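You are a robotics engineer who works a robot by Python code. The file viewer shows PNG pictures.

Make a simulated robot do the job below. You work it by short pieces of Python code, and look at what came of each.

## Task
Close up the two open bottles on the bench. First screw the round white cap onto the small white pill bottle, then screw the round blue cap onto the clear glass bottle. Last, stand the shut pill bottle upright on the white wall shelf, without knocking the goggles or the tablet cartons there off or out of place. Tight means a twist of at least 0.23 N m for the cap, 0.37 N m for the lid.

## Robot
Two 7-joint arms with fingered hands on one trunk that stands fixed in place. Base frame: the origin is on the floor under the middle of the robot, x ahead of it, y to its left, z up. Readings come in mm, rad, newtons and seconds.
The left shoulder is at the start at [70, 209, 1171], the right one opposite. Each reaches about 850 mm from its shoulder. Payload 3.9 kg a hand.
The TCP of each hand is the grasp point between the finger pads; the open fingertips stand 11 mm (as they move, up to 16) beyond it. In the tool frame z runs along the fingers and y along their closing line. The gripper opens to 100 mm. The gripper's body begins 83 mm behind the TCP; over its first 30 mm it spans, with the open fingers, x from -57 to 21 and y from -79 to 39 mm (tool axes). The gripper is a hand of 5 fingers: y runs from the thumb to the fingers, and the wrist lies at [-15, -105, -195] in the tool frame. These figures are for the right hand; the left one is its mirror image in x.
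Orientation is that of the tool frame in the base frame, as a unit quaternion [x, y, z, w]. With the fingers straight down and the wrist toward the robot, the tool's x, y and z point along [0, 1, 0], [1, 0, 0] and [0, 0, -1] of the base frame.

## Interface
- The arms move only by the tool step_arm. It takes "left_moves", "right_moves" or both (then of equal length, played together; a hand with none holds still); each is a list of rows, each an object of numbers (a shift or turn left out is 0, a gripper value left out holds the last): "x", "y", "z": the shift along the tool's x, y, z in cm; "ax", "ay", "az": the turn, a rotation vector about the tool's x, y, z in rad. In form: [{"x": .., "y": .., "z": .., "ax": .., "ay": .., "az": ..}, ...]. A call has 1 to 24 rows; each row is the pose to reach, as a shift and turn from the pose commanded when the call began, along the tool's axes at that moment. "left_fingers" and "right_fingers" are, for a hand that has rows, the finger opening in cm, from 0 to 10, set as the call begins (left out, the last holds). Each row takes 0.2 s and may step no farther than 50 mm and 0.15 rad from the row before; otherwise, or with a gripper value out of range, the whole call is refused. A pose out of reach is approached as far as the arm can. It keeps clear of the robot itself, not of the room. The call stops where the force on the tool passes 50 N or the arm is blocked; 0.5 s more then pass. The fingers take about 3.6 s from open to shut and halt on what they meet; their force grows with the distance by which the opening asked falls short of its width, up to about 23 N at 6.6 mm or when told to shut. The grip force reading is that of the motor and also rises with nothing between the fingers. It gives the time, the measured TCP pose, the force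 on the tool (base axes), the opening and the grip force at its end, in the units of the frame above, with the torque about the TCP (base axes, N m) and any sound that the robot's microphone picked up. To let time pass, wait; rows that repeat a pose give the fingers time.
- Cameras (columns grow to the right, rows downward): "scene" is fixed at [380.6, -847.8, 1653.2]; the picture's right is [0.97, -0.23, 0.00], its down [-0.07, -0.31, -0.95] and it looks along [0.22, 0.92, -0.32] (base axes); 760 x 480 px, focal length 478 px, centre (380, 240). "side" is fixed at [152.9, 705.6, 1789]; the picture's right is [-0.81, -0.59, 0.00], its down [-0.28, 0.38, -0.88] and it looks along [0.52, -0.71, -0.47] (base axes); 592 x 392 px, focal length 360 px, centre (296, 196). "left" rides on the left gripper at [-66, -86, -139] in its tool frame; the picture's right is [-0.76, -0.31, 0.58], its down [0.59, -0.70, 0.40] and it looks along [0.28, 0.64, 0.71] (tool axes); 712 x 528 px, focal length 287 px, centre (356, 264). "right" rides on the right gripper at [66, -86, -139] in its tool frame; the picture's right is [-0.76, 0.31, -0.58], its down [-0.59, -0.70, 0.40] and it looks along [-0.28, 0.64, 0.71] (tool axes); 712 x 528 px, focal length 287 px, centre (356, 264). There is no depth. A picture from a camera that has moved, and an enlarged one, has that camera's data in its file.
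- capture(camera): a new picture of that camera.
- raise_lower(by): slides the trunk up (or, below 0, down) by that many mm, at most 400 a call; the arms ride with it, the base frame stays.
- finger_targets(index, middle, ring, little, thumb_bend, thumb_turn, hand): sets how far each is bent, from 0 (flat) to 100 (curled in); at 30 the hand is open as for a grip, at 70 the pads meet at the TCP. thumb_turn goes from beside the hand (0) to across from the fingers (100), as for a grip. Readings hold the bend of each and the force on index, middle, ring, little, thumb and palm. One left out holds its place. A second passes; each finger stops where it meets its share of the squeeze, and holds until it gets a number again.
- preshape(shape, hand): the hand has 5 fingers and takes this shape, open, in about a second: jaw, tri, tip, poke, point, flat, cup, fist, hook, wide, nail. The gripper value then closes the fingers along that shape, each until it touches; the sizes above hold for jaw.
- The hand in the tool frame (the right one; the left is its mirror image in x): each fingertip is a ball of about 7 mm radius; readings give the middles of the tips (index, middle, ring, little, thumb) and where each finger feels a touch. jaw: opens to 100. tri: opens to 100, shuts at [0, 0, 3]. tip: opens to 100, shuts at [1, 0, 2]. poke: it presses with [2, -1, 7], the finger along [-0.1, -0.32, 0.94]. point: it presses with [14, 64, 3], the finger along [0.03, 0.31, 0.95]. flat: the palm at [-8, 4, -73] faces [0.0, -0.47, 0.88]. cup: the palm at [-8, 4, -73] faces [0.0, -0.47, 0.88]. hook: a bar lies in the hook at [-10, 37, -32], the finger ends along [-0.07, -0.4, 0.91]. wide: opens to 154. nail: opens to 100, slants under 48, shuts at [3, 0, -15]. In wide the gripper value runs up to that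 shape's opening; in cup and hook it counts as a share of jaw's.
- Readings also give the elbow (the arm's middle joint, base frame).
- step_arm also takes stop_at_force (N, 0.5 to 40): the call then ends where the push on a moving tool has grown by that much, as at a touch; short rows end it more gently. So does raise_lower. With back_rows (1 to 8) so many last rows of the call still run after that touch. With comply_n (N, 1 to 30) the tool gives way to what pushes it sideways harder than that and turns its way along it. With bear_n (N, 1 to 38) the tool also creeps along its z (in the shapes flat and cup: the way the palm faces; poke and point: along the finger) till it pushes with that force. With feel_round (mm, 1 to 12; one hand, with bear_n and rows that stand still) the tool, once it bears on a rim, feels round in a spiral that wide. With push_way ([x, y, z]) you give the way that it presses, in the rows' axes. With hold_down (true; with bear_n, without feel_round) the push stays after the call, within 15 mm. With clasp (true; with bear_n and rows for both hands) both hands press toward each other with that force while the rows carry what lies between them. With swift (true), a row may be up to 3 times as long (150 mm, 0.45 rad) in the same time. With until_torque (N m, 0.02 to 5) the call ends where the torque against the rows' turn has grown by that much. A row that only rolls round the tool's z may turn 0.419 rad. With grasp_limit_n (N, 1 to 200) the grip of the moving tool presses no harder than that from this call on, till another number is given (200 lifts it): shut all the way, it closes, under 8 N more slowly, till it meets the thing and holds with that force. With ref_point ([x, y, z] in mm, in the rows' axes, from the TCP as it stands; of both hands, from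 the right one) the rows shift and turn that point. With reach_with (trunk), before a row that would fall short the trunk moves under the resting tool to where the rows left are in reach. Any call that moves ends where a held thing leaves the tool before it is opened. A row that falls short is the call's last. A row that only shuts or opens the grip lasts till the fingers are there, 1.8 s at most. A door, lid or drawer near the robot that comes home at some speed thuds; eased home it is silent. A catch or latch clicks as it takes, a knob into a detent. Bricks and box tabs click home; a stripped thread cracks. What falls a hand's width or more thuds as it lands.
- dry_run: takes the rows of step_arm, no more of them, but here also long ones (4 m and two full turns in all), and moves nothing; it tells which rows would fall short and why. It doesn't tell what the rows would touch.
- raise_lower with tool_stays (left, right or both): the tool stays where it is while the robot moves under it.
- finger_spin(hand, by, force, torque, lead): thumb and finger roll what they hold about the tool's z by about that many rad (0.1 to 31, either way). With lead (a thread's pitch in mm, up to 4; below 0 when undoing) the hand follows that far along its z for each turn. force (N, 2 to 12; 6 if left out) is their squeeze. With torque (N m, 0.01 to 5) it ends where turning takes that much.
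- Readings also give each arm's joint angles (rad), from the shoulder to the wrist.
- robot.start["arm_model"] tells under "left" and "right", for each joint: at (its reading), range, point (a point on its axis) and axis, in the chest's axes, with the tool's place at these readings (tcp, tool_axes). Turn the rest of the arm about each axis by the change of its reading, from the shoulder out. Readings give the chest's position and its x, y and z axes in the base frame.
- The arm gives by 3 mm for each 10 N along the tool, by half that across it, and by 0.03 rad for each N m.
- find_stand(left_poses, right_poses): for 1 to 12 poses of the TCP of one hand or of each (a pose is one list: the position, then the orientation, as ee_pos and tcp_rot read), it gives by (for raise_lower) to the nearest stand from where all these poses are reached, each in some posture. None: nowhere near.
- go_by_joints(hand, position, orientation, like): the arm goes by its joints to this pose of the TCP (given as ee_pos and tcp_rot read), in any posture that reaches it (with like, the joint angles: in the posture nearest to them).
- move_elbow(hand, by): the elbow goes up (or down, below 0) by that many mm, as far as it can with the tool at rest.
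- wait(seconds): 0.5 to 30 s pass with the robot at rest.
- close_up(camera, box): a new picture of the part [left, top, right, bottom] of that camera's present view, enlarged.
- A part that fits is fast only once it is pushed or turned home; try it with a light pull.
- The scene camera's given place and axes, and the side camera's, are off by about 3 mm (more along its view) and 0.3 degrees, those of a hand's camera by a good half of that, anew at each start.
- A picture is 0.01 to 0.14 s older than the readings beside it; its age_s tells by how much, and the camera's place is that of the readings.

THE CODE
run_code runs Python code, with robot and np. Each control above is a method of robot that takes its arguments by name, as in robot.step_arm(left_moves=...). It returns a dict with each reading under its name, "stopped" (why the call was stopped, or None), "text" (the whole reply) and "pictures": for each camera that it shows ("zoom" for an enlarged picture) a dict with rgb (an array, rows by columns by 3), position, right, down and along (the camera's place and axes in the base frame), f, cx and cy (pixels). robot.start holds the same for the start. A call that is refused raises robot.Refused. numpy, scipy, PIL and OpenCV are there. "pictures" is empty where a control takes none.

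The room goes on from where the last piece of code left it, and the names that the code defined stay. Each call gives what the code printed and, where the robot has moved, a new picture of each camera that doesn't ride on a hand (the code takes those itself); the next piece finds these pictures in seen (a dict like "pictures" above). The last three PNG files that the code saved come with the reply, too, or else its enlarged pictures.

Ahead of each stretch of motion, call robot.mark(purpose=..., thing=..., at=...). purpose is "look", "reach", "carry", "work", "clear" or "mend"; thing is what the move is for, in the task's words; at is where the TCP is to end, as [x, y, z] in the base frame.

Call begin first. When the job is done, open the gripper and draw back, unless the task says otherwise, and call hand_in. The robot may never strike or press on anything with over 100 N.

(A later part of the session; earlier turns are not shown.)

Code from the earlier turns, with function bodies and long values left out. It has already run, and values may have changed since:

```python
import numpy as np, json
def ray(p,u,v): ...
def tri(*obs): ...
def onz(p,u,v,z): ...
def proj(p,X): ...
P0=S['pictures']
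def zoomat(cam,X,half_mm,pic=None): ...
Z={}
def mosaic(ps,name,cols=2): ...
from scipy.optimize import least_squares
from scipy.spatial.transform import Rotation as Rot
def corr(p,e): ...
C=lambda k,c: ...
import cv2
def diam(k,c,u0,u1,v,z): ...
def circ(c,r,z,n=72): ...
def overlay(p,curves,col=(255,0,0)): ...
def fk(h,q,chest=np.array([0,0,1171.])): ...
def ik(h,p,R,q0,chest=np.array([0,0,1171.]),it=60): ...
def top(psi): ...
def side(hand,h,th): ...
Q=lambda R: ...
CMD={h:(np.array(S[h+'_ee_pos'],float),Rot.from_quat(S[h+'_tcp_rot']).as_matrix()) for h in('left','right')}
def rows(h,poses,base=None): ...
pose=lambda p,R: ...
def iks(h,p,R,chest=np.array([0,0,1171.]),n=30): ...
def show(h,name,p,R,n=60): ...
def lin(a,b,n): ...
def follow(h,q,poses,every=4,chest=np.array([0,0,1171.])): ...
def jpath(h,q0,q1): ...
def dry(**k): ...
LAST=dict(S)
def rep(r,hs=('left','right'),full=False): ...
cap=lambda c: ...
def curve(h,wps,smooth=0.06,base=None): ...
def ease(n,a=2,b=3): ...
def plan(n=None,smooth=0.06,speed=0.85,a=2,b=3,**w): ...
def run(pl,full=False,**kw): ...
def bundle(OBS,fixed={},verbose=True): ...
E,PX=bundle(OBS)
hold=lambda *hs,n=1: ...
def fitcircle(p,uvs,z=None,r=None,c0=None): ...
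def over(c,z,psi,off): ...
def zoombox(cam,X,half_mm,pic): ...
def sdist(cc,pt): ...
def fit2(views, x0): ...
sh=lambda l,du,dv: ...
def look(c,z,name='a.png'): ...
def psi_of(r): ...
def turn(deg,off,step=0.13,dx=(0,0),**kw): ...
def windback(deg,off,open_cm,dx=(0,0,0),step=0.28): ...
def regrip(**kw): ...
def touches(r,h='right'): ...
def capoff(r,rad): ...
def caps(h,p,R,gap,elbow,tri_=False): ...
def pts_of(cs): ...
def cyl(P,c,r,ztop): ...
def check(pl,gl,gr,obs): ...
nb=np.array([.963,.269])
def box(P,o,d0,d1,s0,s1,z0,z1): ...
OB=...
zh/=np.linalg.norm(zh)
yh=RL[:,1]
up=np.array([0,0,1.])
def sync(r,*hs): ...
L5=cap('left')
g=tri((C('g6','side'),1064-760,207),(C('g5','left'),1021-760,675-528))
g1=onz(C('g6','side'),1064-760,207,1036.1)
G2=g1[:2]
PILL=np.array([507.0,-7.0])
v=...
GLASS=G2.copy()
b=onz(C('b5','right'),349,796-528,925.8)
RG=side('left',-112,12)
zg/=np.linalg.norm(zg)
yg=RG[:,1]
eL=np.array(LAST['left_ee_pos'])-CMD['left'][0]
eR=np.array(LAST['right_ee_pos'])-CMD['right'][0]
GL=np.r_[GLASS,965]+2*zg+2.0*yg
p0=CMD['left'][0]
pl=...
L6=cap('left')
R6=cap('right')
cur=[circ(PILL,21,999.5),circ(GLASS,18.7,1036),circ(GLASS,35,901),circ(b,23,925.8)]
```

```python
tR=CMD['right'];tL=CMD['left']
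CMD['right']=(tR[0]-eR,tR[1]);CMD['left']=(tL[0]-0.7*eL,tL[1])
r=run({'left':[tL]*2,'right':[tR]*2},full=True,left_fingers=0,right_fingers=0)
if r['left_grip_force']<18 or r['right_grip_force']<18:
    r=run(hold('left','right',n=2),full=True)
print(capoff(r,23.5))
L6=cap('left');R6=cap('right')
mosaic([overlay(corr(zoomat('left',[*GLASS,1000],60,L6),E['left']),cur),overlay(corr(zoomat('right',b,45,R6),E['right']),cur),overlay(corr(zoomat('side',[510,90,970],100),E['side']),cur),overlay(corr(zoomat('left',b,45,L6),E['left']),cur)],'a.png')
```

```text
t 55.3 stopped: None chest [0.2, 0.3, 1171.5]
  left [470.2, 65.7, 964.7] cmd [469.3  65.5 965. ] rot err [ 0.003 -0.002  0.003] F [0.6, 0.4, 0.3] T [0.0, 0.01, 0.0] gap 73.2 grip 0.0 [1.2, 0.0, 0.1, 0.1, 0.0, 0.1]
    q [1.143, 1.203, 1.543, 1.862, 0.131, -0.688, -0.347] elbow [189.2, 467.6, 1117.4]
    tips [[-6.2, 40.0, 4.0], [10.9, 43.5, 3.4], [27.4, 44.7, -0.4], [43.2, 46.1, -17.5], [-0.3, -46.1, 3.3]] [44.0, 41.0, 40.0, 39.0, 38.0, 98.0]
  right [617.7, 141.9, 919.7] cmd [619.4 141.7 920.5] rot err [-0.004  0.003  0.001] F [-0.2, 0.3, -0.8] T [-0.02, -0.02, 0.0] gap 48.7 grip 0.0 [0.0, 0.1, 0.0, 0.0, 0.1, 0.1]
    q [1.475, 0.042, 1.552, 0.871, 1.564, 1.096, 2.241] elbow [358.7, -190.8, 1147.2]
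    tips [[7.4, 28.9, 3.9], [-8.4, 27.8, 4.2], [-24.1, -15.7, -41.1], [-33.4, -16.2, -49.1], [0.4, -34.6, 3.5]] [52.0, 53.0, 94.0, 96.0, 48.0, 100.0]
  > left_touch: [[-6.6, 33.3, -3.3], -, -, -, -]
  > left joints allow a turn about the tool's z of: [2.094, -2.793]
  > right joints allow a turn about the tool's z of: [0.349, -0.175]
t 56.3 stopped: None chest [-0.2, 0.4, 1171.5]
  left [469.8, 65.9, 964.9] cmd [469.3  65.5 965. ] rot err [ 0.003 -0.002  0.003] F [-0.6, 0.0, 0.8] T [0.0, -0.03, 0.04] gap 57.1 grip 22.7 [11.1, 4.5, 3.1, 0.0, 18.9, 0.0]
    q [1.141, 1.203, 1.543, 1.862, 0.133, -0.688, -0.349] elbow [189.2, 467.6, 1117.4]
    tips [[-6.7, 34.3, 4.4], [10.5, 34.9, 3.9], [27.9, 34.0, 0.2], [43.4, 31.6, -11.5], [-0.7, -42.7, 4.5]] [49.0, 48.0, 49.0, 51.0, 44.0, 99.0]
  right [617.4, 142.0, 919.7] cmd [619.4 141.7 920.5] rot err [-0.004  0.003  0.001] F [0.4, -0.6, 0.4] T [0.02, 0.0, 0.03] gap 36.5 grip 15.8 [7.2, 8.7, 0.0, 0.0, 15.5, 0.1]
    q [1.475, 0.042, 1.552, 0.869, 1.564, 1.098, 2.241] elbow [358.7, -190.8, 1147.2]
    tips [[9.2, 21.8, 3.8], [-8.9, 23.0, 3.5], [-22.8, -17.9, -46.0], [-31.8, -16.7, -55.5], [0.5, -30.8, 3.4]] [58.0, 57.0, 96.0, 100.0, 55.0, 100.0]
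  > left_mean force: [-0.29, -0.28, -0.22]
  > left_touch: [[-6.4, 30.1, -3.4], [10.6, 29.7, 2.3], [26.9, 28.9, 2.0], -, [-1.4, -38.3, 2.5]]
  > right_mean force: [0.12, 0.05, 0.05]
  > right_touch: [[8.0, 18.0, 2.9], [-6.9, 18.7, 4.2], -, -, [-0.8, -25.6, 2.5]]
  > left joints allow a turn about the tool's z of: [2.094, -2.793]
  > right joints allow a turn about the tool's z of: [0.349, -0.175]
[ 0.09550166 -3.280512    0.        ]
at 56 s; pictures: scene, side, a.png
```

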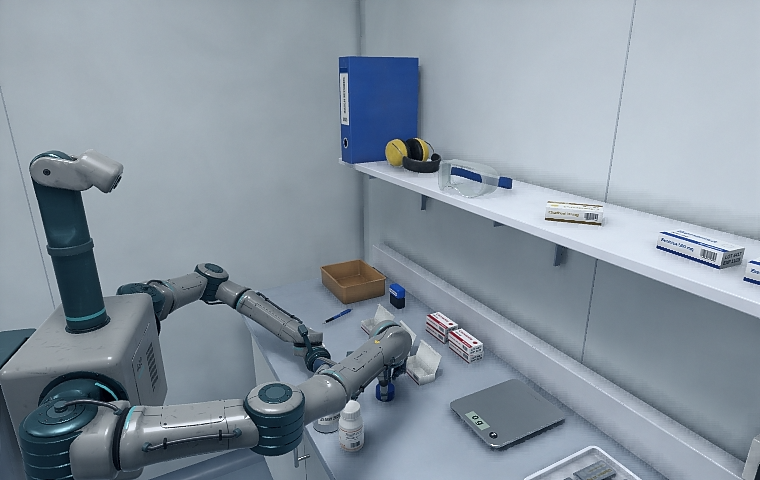

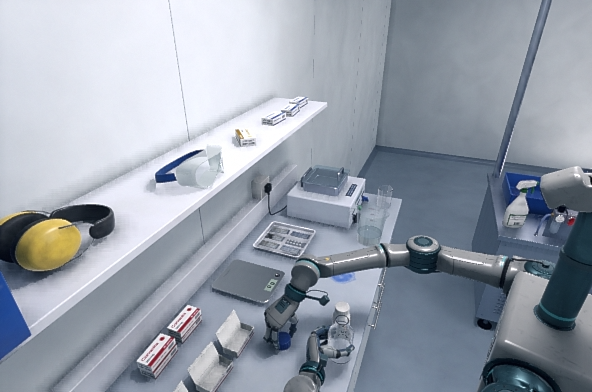

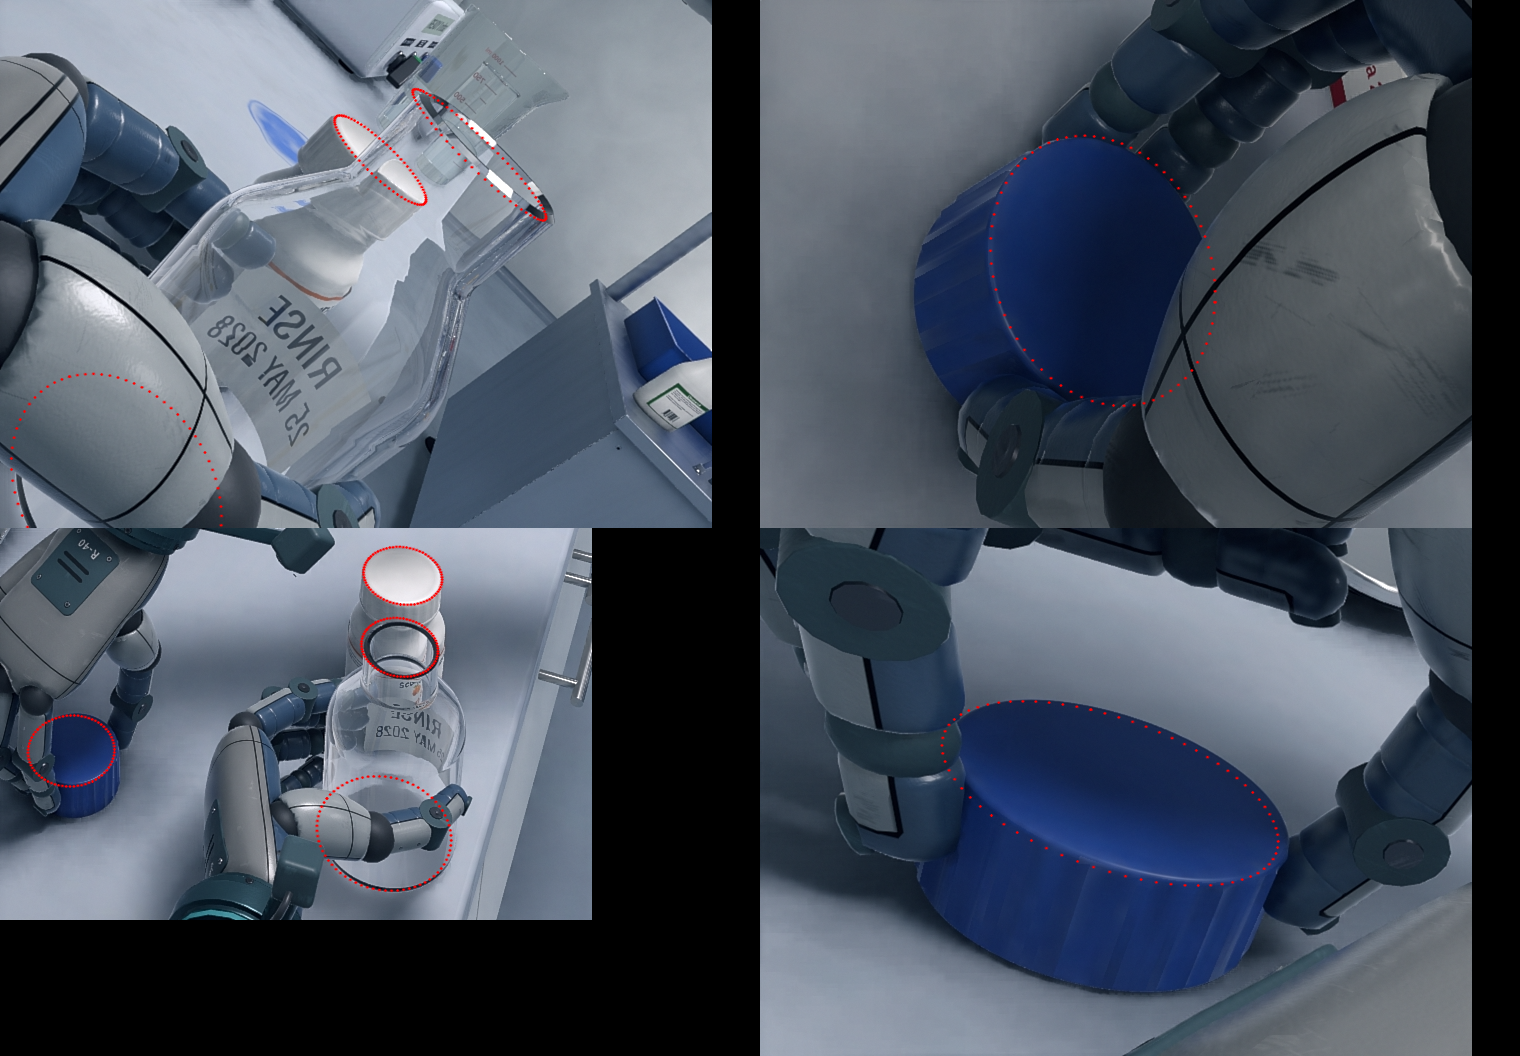

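```python
OFFB=np.array([0.2,-3.0,0]);GN=np.array([450.,110.]);dG=np.r_[GN-[466.5,68.8],0];p0=CMD['left'][0]
pr=plan(right=[([615,138,1010],top(76)),([540,120,1090],top(102)),over(GN+[6,0],1080,165,OFFB),over(GN,1064,210,OFFB)],speed=0.9)['right']
plf=plan(left=[(p0+7*up+0.1*dG,RG),(p0+7*up+0.9*dG,RG),(p0+dG-0.3*up,RG)],n=10)['left']
pl={'left':plf+[plf[-1]]*(len(pr)-10),'right':pr};print(len(pr))
GLASS=GN;check(pl,70,47,{k:v for k,v in OB.items() if k!='bcap'})
q=LAST['right_joint angles']
q=follow('right',q,pr,6);follow('right',q,[over(GN,1050,a,OFFB) for a in range(205,59,-5)],3)
d=dry(**pl)
if 'every row is in reach' in d['text']:
    robot.mark(purpose='carry',thing='round blue cap (right hand); clear glass bottle set back near its place (left hand)',at=[float(v) for v in over(GN,1050,210,OFFB)[0]])
    r=run(pl,full=True)
    V=look(GLASS,1043)
```

```text
22
('left', 'pill') (20, 0, 'f0')
('left', 'glass') (-40, 0, 'thumb2')
('left', 'bench') (14, 21, 'f3b')
('right', 'glass') (14, 21, 'thumb')
('right', 'cartons') (44, 0, 'curl')
('right', 'bench') (20, 0, 'thumb')
LR (56, 4, 'palm', 'f0')
{'left': array([ 1.13,  1.32,  1.54,  1.88,  0.18, -0.8 , -0.34]), 'right': array([ 2.05, -0.38,  0.96,  0.73,  1.44,  2.83, -0.84])}
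5 [ 552.  123. 1073.] [1.72 0.15 1.63 1.05 1.69 1.52 1.85] [ 356. -223. 1216.] [ 583.   22. 1268.] 
11 [ 481.  114. 1083.] [1.8  0.02 1.53 0.93 1.73 2.07 0.91] [ 351. -184. 1236.] [ 576.   66. 1278.] 
17 [ 450.  110. 1071.] [ 1.96 -0.26  1.17  0.75  1.53  2.66 -0.3 ] [ 326. -109. 1263.] [ 550.  144. 1266.] 
2 [ 447.  109. 1050.] [ 1.93 -0.26  1.17  0.79  1.5   2.62 -0.32] [ 329. -109. 1255.] [ 545.  151. 1245.] 
5 [ 447.  110. 1050.] [ 1.85 -0.14  1.35  0.88  1.58  2.43  0.14] [ 342. -140. 1241.] [ 552.  125. 1245.] 
8 [ 447.  111. 1050.] [ 1.77 -0.02  1.49  1.01  1.64  2.21  0.57] [ 352. -173. 1227.] [ 553.   98. 1245.] 
11 [ 448.  112. 1050.] [1.71 0.09 1.59 1.15 1.67 2.   0.97] [ 357. -206. 1212.] [ 546.   72. 1245.] 
14 [ 448.  112. 1050.] [1.66 0.2  1.66 1.3  1.68 1.79 1.35] [ 357. -237. 1200.] [ 533.   49. 1245.] 
17 [ 449.  113. 1050.] [1.62 0.29 1.71 1.44 1.65 1.6  1.71] [ 354. -263. 1190.] [ 514.   29. 1245.] 
20 [ 449.  113. 1050.] [1.61 0.37 1.73 1.58 1.57 1.44 2.08] [ 349. -286. 1186.] [ 491.   15. 1245.] 
23 [ 450.  113. 1050.] [1.62 0.43 1.72 1.71 1.46 1.31 2.46] [ 344. -303. 1188.] [ 465.    8. 1245.] 
26 [ 451.  113. 1050.] [1.65 0.47 1.69 1.82 1.3  1.25 2.85] [ 339. -312. 1196.] [ 438.    7. 1245.] 
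29 [ 452.  112. 1050.] [1.29 0.36 2.05 1.9  0.68 1.68 2.99] [ 341. -286. 1106.] [ 412.   14. 1245.] 
right hand would fall short: row 22 (row 22: the arm would meet the robot's body; short by 2.0 mm and 0.07 rad; no clear posture reaches the last pose from here; it does with the tool turned by [0.14, -0.227, 0.0] rad about the base axes; with reach_with the robot looks for a place from which the rows are in reach)
at 56 s; pictures: scene, side
```

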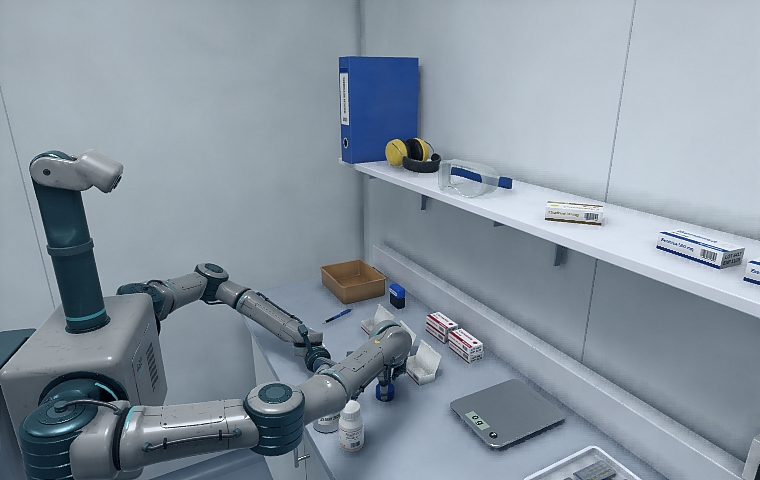

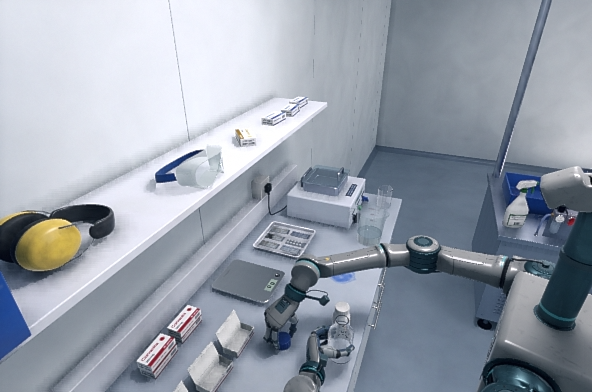

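```python
pr=plan(right=[([615,138,1010],top(76)),([540,120,1090],top(100)),over(GN+[6,0],1080,160,OFFB),over(GN,1064,188,OFFB)],speed=0.9)['right']
pl={'left':plf+[plf[-1]]*(len(pr)-10),'right':pr};print(len(pr))
d=dry(**pl)
if 'every row is in reach' in d['text']:
    robot.mark(purpose='carry',thing='round blue cap (right hand); clear glass bottle set back near its place (left hand)',at=[float(v) for v in over(GN,1050,188,OFFB)[0]])
    r=run(pl,full=True)
    V=look(GLASS,1043)
```

```text
19
every row is in reach
t 60.6 stopped: None chest [-0.2, 0.1, 1171.5]
  left [454.5, 106.2, 964.9] cmd [452.8 106.7 964.7] rot err [ 0.003 -0.006  0.002] F [0.0, -0.3, 3.1] T [0.07, -0.1, 0.0] gap 52.8 grip 23.3 [17.0, 8.9, 4.6, 3.1, 33.1, 0.0]
    q [1.138, 1.316, 1.531, 1.881, 0.178, -0.798, -0.353] elbow [160.7, 480.7, 1129.6]
    tips [[-6.7, 34.3, 4.4], [10.5, 34.9, 3.9], [26.9, 33.6, 0.4], [43.6, 30.0, -11.4], [0.5, -42.1, 4.7]] [49.0, 48.0, 49.0, 53.0, 47.0, 100.0]
  right [445.3, 108.7, 1063.3] cmd [ 447.   109.8 1064. ] rot err [0.004 0.005 0.002] F [0.1, -0.8, -0.8] T [-0.03, 0.0, 0.0] gap 35.8 grip 15.9 [7.4, 9.0, 0.0, 0.0, 15.1, 0.1]
    q [1.923, -0.211, 1.23, 0.817, 1.566, 2.562, -0.134] elbow [332.3, -120.6, 1258.7]
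    tips [[7.8, 23.6, 3.7], [-8.1, 23.4, 3.2], [-22.9, -20.1, -54.9], [-31.5, -17.2, -62.8], [0.5, -30.8, 3.4]] [58.0, 57.0, 100.0, 100.0, 55.0, 100.0]
  > left_touch: [[-5.5, 31.4, -3.9], [12.3, 29.7, 2.2], [26.7, 30.2, 0.3], [42.6, 25.9, -11.4], [-0.2, -38.2, -0.3]]
  > right_touch: [[7.2, 17.5, 2.5], [-6.4, 19.3, 4.2], -, -, [-0.9, -25.7, 3.0]]
  > left joints allow a turn about the tool's z of: [2.094, -2.793]
  > right joints allow a turn about the tool's z of: [2.094, -0.175]
at 61 s; pictures: scene, side, a.png
```

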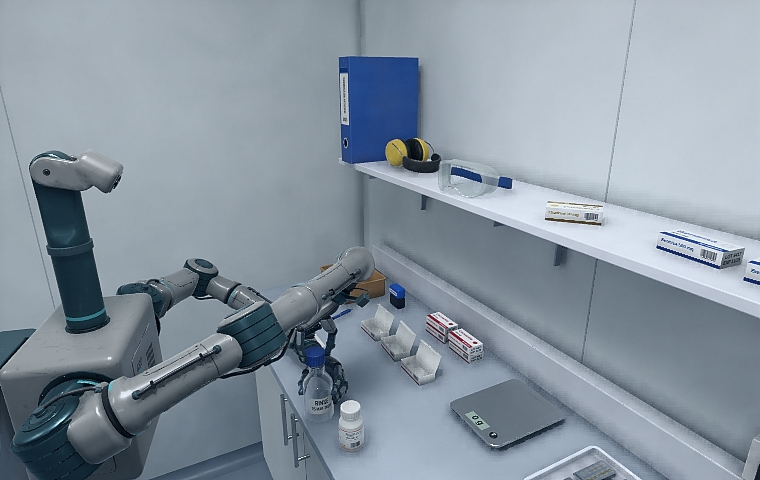

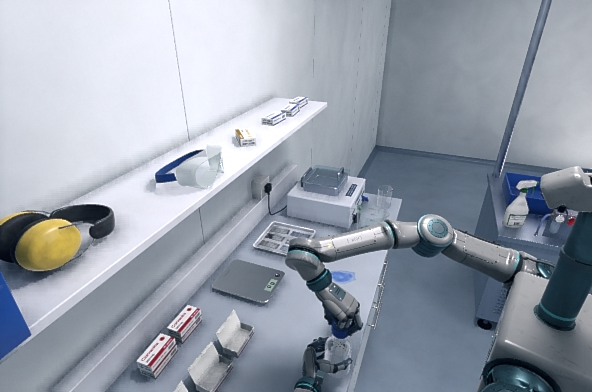

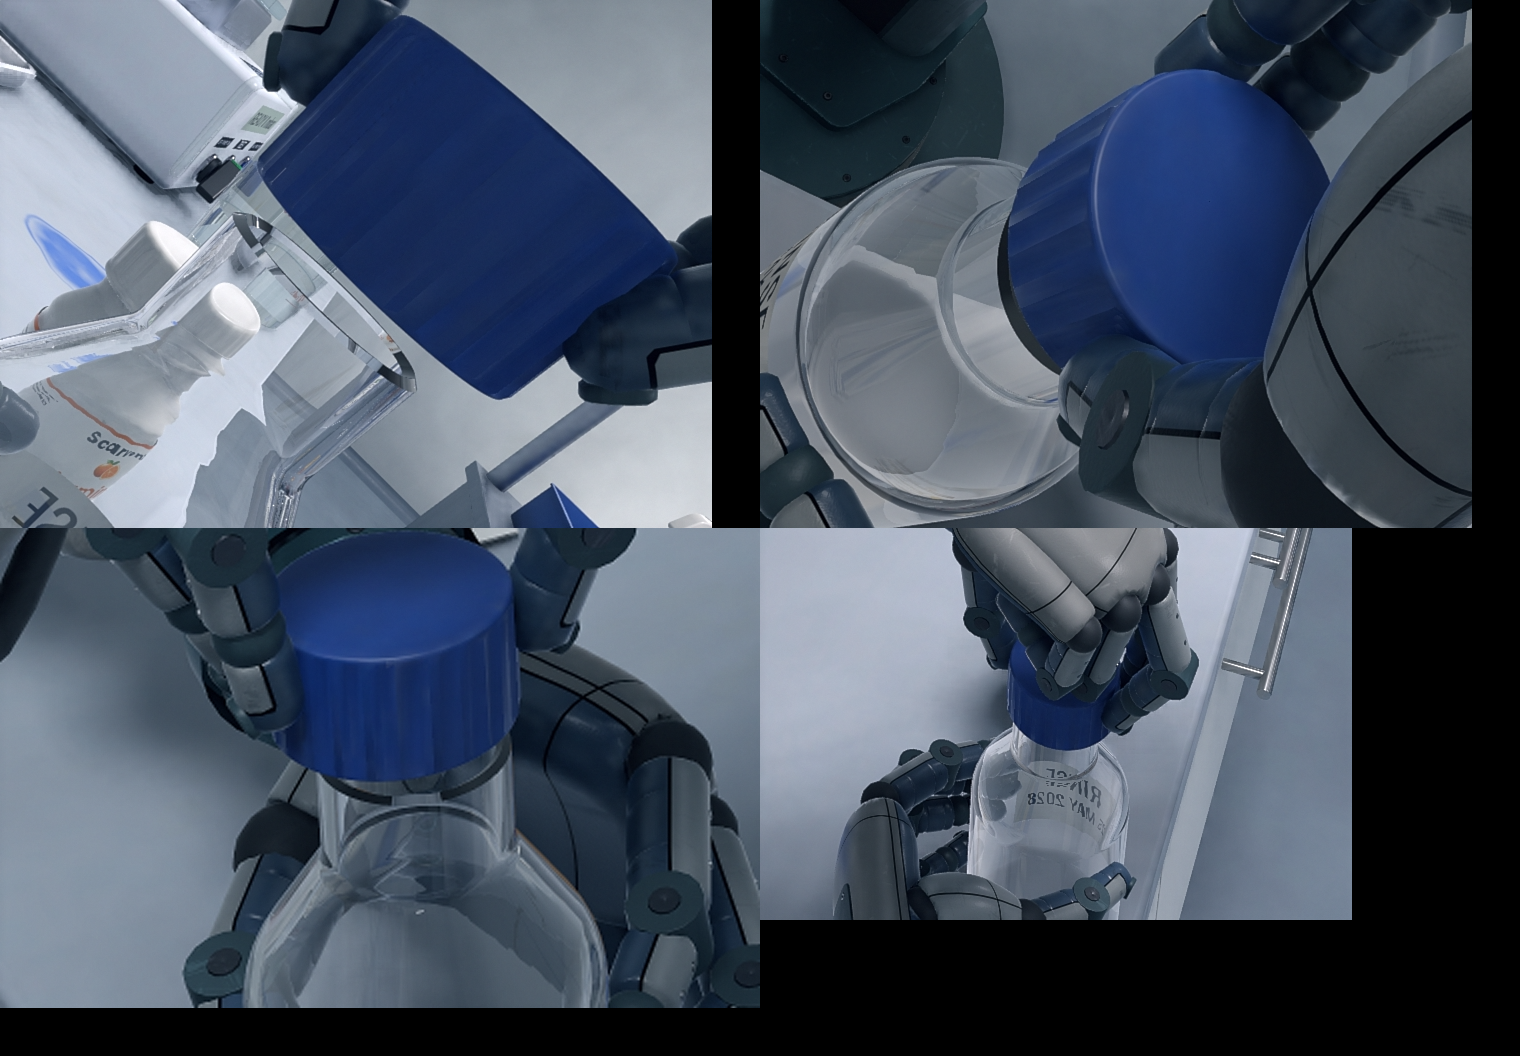

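```python
Vc=[corr(p,E[c]) for p,c in zip(V,('left','right','scene','side'))]
x=fit2([(Vc[0],[(233,216),(416,388),(238,212),(410,392)],[(258,165),(262,182),(290,220),(330,264),(380,313),(430,357),(475,390),(498,400),(510,394)]),
(Vc[1],sh([(1008,219),(999,245),(997,275),(1005,310),(1025,345),(1052,370)],760,0),sh([(1020,185),(1011,210),(1008,245),(1011,285),(1025,322),(1045,350),(1060,367)],760,0)),
(Vc[2],sh([(321,775),(335,793),(365,803),(392,806),(440,801),(480,786),(503,765),(511,745)],0,528),sh([(275,735),(290,760),(330,777),(380,782),(430,777),(475,760),(505,738),(521,705)],0,528))],[451,110,1036,18.5,448,109,1044,23.3])
cur=[circ(x[:2],x[3],x[2]),circ(x[4:6],x[7],x[6]),circ(x[4:6],x[7],x[6]+25),circ(x[:2],34.5,902),circ(x[:2],34.5,985)]
sc=corr(zoomat('scene',[*GLASS,980],90),E['scene'])
mosaic([overlay(p,cur) for p in Vc[:3]+[sc]],'a.png')
```

```text
neck [ 450.11  110.29 1035.71   18.47] cap [ 447.09  112.33 1043.14   23.57] neck-cap [ 3.02 -2.04 -7.43] +- [0.12 0.22 0.11] rms 1.47 [ 0.9 -0.4 -0.2 -0.6  0.7  0.5 -0.2 -0.3 -0.4]
at 61 s; pictures: a.png
```

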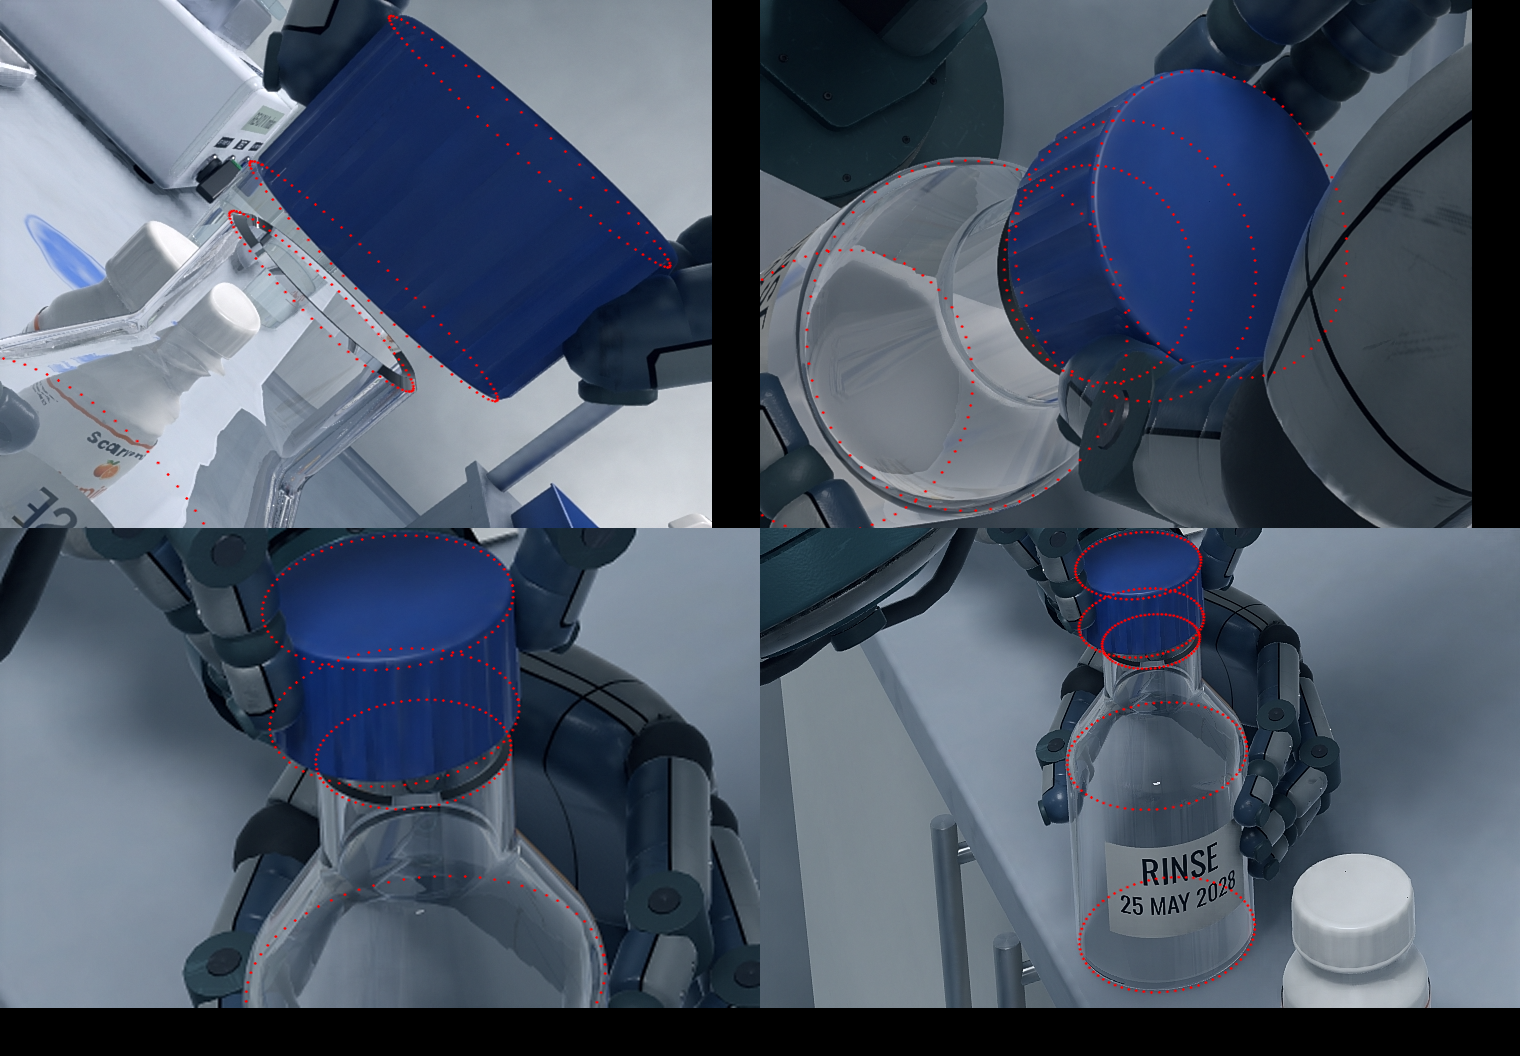

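```python
from scipy.spatial import ConvexHull
from scipy.ndimage import map_coordinates,gaussian_filter
def cylpts(x,h=25.0):
    R=Rot.from_rotvec([x[3],x[4],0]).as_matrix()
    P=np.r_[circ([0,0],x[5],0,180),circ([0,0],x[5],x[6]-1.0,180),circ([0,0],x[5]-1.0,x[6],180)];return P@R.T+x[:3]
def hull(p,x):
    uv=proj(p,cylpts(x));return uv,ConvexHull(uv)
xc=np.array([447.1,112.3,1043.1,0,0,23.5,25])
EP=[];ims=[]
for p in Vc:
    im=p['rgb'].astype(float);bl=gaussian_filter((im[...,2]-im[...,1])/(im.sum(2)+30),0.8)
    m=(bl>0.13).astype(np.uint8);m=cv2.morphologyEx(m,cv2.MORPH_OPEN,np.ones((5,5)))
    cs,_=cv2.findContours(m,cv2.RETR_EXTERNAL,cv2.CHAIN_APPROX_NONE);c=max(cs,key=cv2.contourArea)[:,0].astype(float)
    uv,H=hull(p,xc);d=c@H.equations[:,:2].T+H.equations[:,2];nrm=H.equations[d.argmax(1),:2];d=d.max(1)
    out=c+6*nrm;red=map_coordinates(im[...,0],[out[:,1],out[:,0]],order=1)
    k=(np.abs(d)<9)&(red>62);c=c[k][::6];nrm=nrm[k][::6];pts=[]
    for a,n_ in zip(c,nrm):
        s=np.linspace(-4,4,33);pr_=map_coordinates(gaussian_filter(im[...,0],.7),[a[1]+s*n_[1],a[0]+s*n_[0]],order=1);pts.append(a+s[np.argmax(np.gradient(pr_))]*n_+0.5)
    EP.append(np.array(pts))
neck=[[(233,216),(416,388),(238,212),(410,392)],sh([(1008,219),(999,245),(997,275),(1005,310),(1025,345),(1052,370)],760,0),sh([(321,775),(335,793),(365,803),(392,806),(440,801),(480,786),(503,765),(511,745)],0,528),[]]
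def res(y):
    o=list(y[11:]/1.0)+[(y[5]-23.5)/.5,(y[6]-25)/.7,(y[10]-18.5)/.4]
    for i,p in enumerate(Vc):
        q=dict(p);q['position']=p['position']+y[11+3*i:14+3*i];uv,H=hull(q,y[:7])
        o+=list((EP[i]@H.equations[:,:2].T+H.equations[:,2]).max(1)/2.5)
        cc=proj(q,circ(y[7:9],y[10],y[9],721));o+=[sdist(cc,np.array(t,float))/1.5 for t in neck[i]]
    return np.array(o)
s=least_squares(res,np.r_[xc,450.1,110.3,1035.7,18.5,np.zeros(12)],loss='soft_l1');y=s.x
print([len(e) for e in EP],'cap',y[:3].round(2),'tilt',np.degrees(y[3:5]).round(2),y[5:7].round(2),'neck',y[7:11].round(2),'diff',(y[7:10]-y[:3]).round(2),np.sqrt(np.mean(s.fun**2)),y[11:].round(1))
for i,p in enumerate(Vc):
    q=dict(p);q['position']=p['position']+y[11+3*i:14+3*i];im=overlay(q,[cylpts(y[:7])[::3],circ(y[7:9],y[10],y[9])])
    for a in EP[i]: cv2.circle(im,(int(a[0]),int(a[1])),1,(0,255,0),-1)
    ims.append(im)
mosaic(ims,'a.png')
```

```text
[70, 40, 14, 20] cap [ 447.14  111.37 1044.02] tilt [-1.19 -0.23] [23.77 25.69] neck [ 450.34  109.69 1036.08   18.47] diff [ 3.2  -1.68 -7.94] 0.46579345529846927 [ 0.6 -0.2  0.2 -0.6  0.1  0.4  0.2 -0.2 -0.4 -0.2  0.3 -0.2]
at 61 s; pictures: a.png
```

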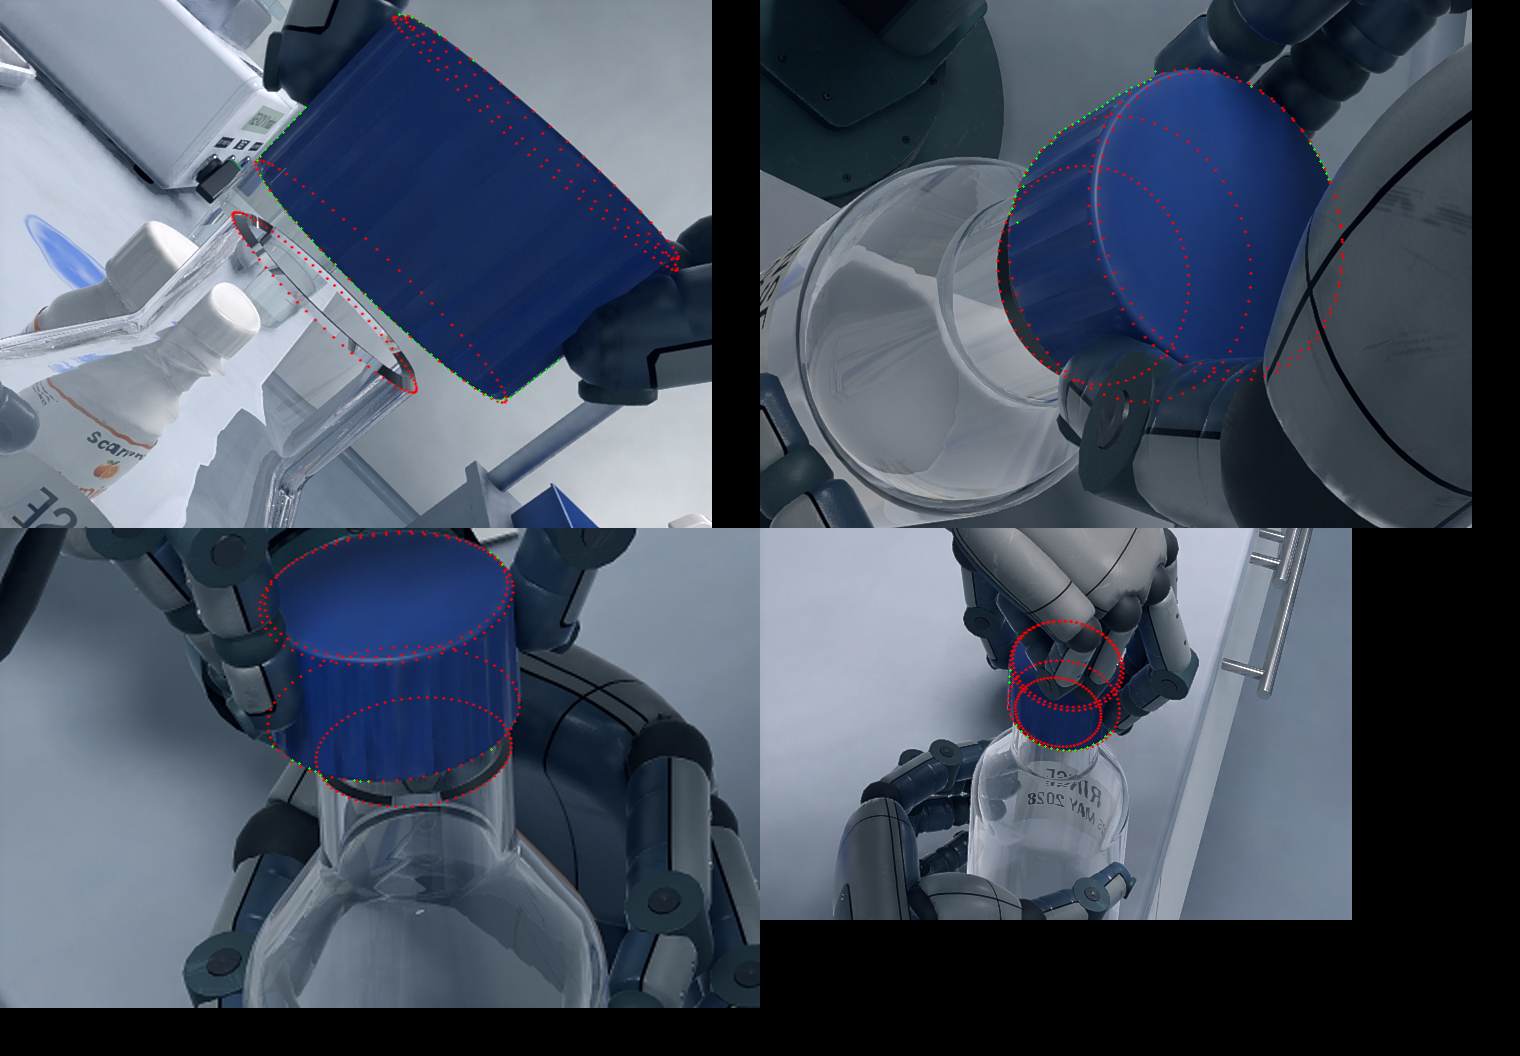

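```python
GC=GN+[3.1,-1.7]
zs=[1061,1058.5,1056.5]+list(np.arange(1055,1032,-1.3))
r=run({'right':[over(GC,z,188,OFFB) for z in zs]},full=True,stop_at_force=3.5)
V=look(GLASS,1040)
```

```text
t 64.8 stopped: stopped in row 18 (right hand): the force on the tool changed by as much as was asked; the commanded pose now lies on the row's line, as far along as the tool got chest [-0.2, 0.1, 1171.5]
  left [454.9, 106.5, 965.0] cmd [452.8 106.7 964.7] rot err [0.005 0.001 0.004] F [2.0, -0.4, 0.7] T [-0.01, 0.01, 0.05] gap 52.7 grip 22.9 [17.8, 7.8, 4.4, 2.5, 31.2, 0.0]
    q [1.141, 1.316, 1.529, 1.881, 0.176, -0.798, -0.346] elbow [160.7, 480.7, 1129.6]
    tips [[-6.7, 34.3, 4.4], [10.5, 34.9, 3.9], [27.9, 34.7, 0.5], [41.4, 31.0, -12.0], [0.5, -42.1, 4.7]] [49.0, 48.0, 48.0, 54.0, 47.0, 100.0]
  right [448.8, 107.6, 1040.7] cmd [ 448.8  107.6 1040.7] rot err [0. 0. 0.] F [-0.5, 0.2, 0.5] T [0.01, 0.0, 0.0] gap 35.1 grip 20.7 [8.8, 11.6, 0.1, 0.1, 17.8, 0.1]
    q [1.874, -0.201, 1.236, 0.827, 1.564, 2.503, -0.094] elbow [336.8, -122.0, 1245.3]
    tips [[8.1, 22.1, 3.8], [-9.3, 23.2, 4.1], [-22.9, -20.1, -54.9], [-31.5, -17.2, -62.8], [0.5, -30.8, 3.4]] [58.0, 57.0, 100.0, 100.0, 55.0, 100.0]
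  > left_touch: [[-6.2, 31.5, -3.2], [11.1, 29.5, 1.6], [27.3, 30.6, 0.9], [42.3, 25.7, -10.9], [0.0, -37.0, 0.0]]
  > right_touch: [[6.3, 18.6, 3.9], [-8.4, 19.1, 3.7], -, -, [-1.7, -26.4, 2.8]]
  > right joints allow a turn about the tool's z of: [2.094, -0.349]
  > stopped in row 18 (right hand): the force on the tool changed by as much as was asked; the commanded pose now lies on the row's line, as far along as the tool got
at 65 s; pictures: scene, side, a.png
```

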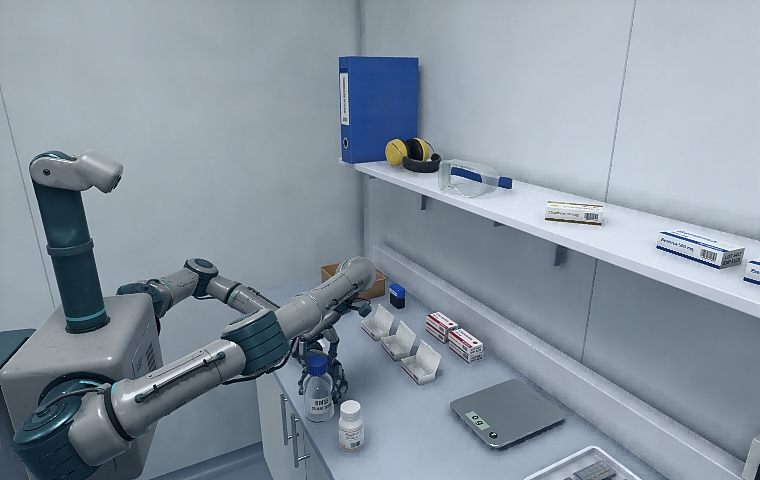

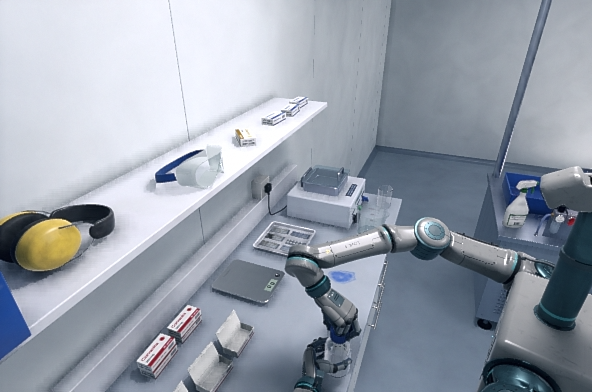

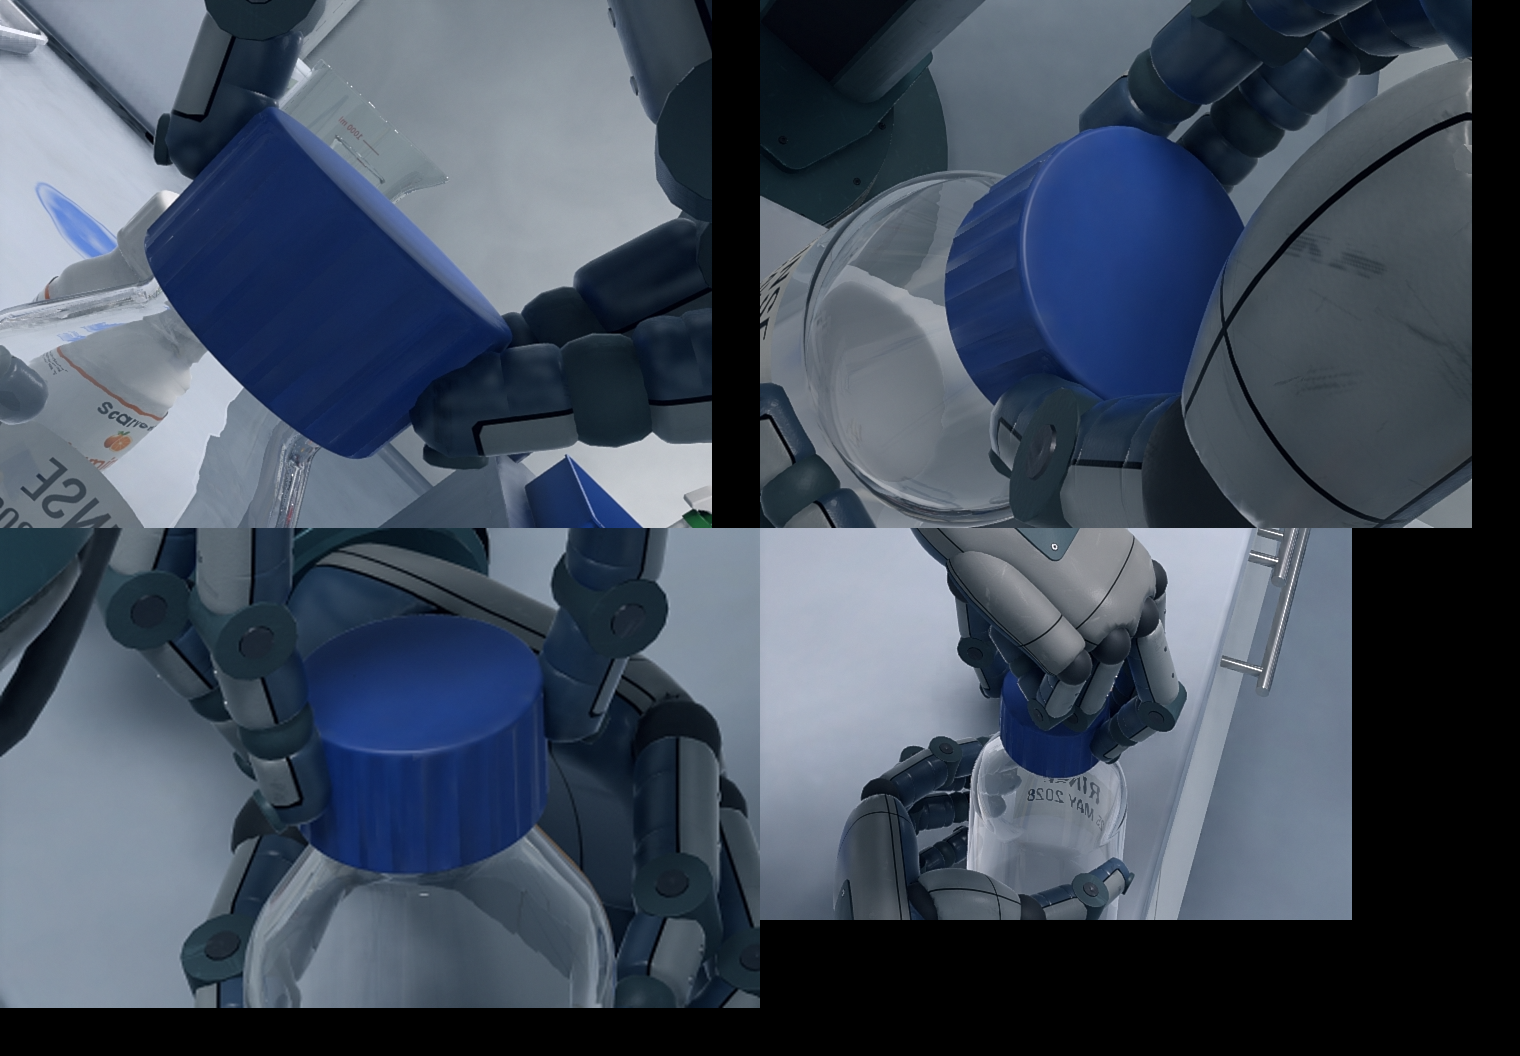

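```python
CMD['right']=(CMD['right'][0],top(188))
robot.mark(purpose='work',thing='round blue cap',at=[451,112,1036])
off=np.array([-1.3,-3.2,0])
r=turn(111,off,step=0.12,bear_n=4.0,until_torque=0.22)
V=look(GLASS,1040)
```

```text
t 68.8 stopped: None chest [-0.1, 0.3, 1171.5]
  left [454.7, 106.6, 964.8] cmd [452.8 106.7 964.7] rot err [ 0.006 -0.004  0.001] F [1.4, 0.6, -1.1] T [0.07, -0.08, -0.04] gap 52.7 grip 23.5 [17.3, 7.8, 4.5, 3.9, 32.3, 0.0]
    q [1.141, 1.316, 1.527, 1.88, 0.175, -0.799, -0.346] elbow [161.3, 479.3, 1129.3]
    tips [[-6.6, 34.5, 3.2], [10.5, 34.9, 3.9], [26.7, 34.5, 0.8], [43.7, 31.5, -12.3], [0.2, -41.2, 3.9]] [48.0, 48.0, 48.0, 53.0, 47.0, 100.0]
  right [451.0, 114.2, 1038.0] cmd [ 451.   114.2 1038. ] rot err [0.003 0.006 0.   ] F [-0.7, -0.7, 2.8] T [-0.12, 0.01, 0.07] gap 35.2 grip 23.0 [10.4, 11.9, 0.0, 0.1, 21.0, 0.0]
    q [1.676, 0.468, 1.63, 1.805, 1.365, 1.182, 2.82] elbow [339.2, -313.5, 1202.9]
    tips [[9.4, 21.3, 3.5], [-8.0, 21.9, 3.2], [-22.9, -20.1, -54.9], [-31.5, -17.2, -62.8], [2.2, -31.0, 2.4]] [59.0, 58.0, 100.0, 100.0, 55.0, 99.0]
  > left_touch: [[-6.9, 30.9, -4.2], [11.5, 30.4, 1.3], [27.5, 29.6, 2.0], [42.4, 26.2, -11.2], [-0.3, -38.4, -0.4]]
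  > right_touch: [[7.3, 18.3, 3.6], [-6.4, 18.0, 3.1], -, -, [0.3, -27.4, 2.8]]
  > right joints allow a turn about the tool's z of: [0.0, -2.094]
psi 77.0 cap centre [ 451.5  110.8 1038. ]
at 69 s; pictures: scene, side, a.png
```

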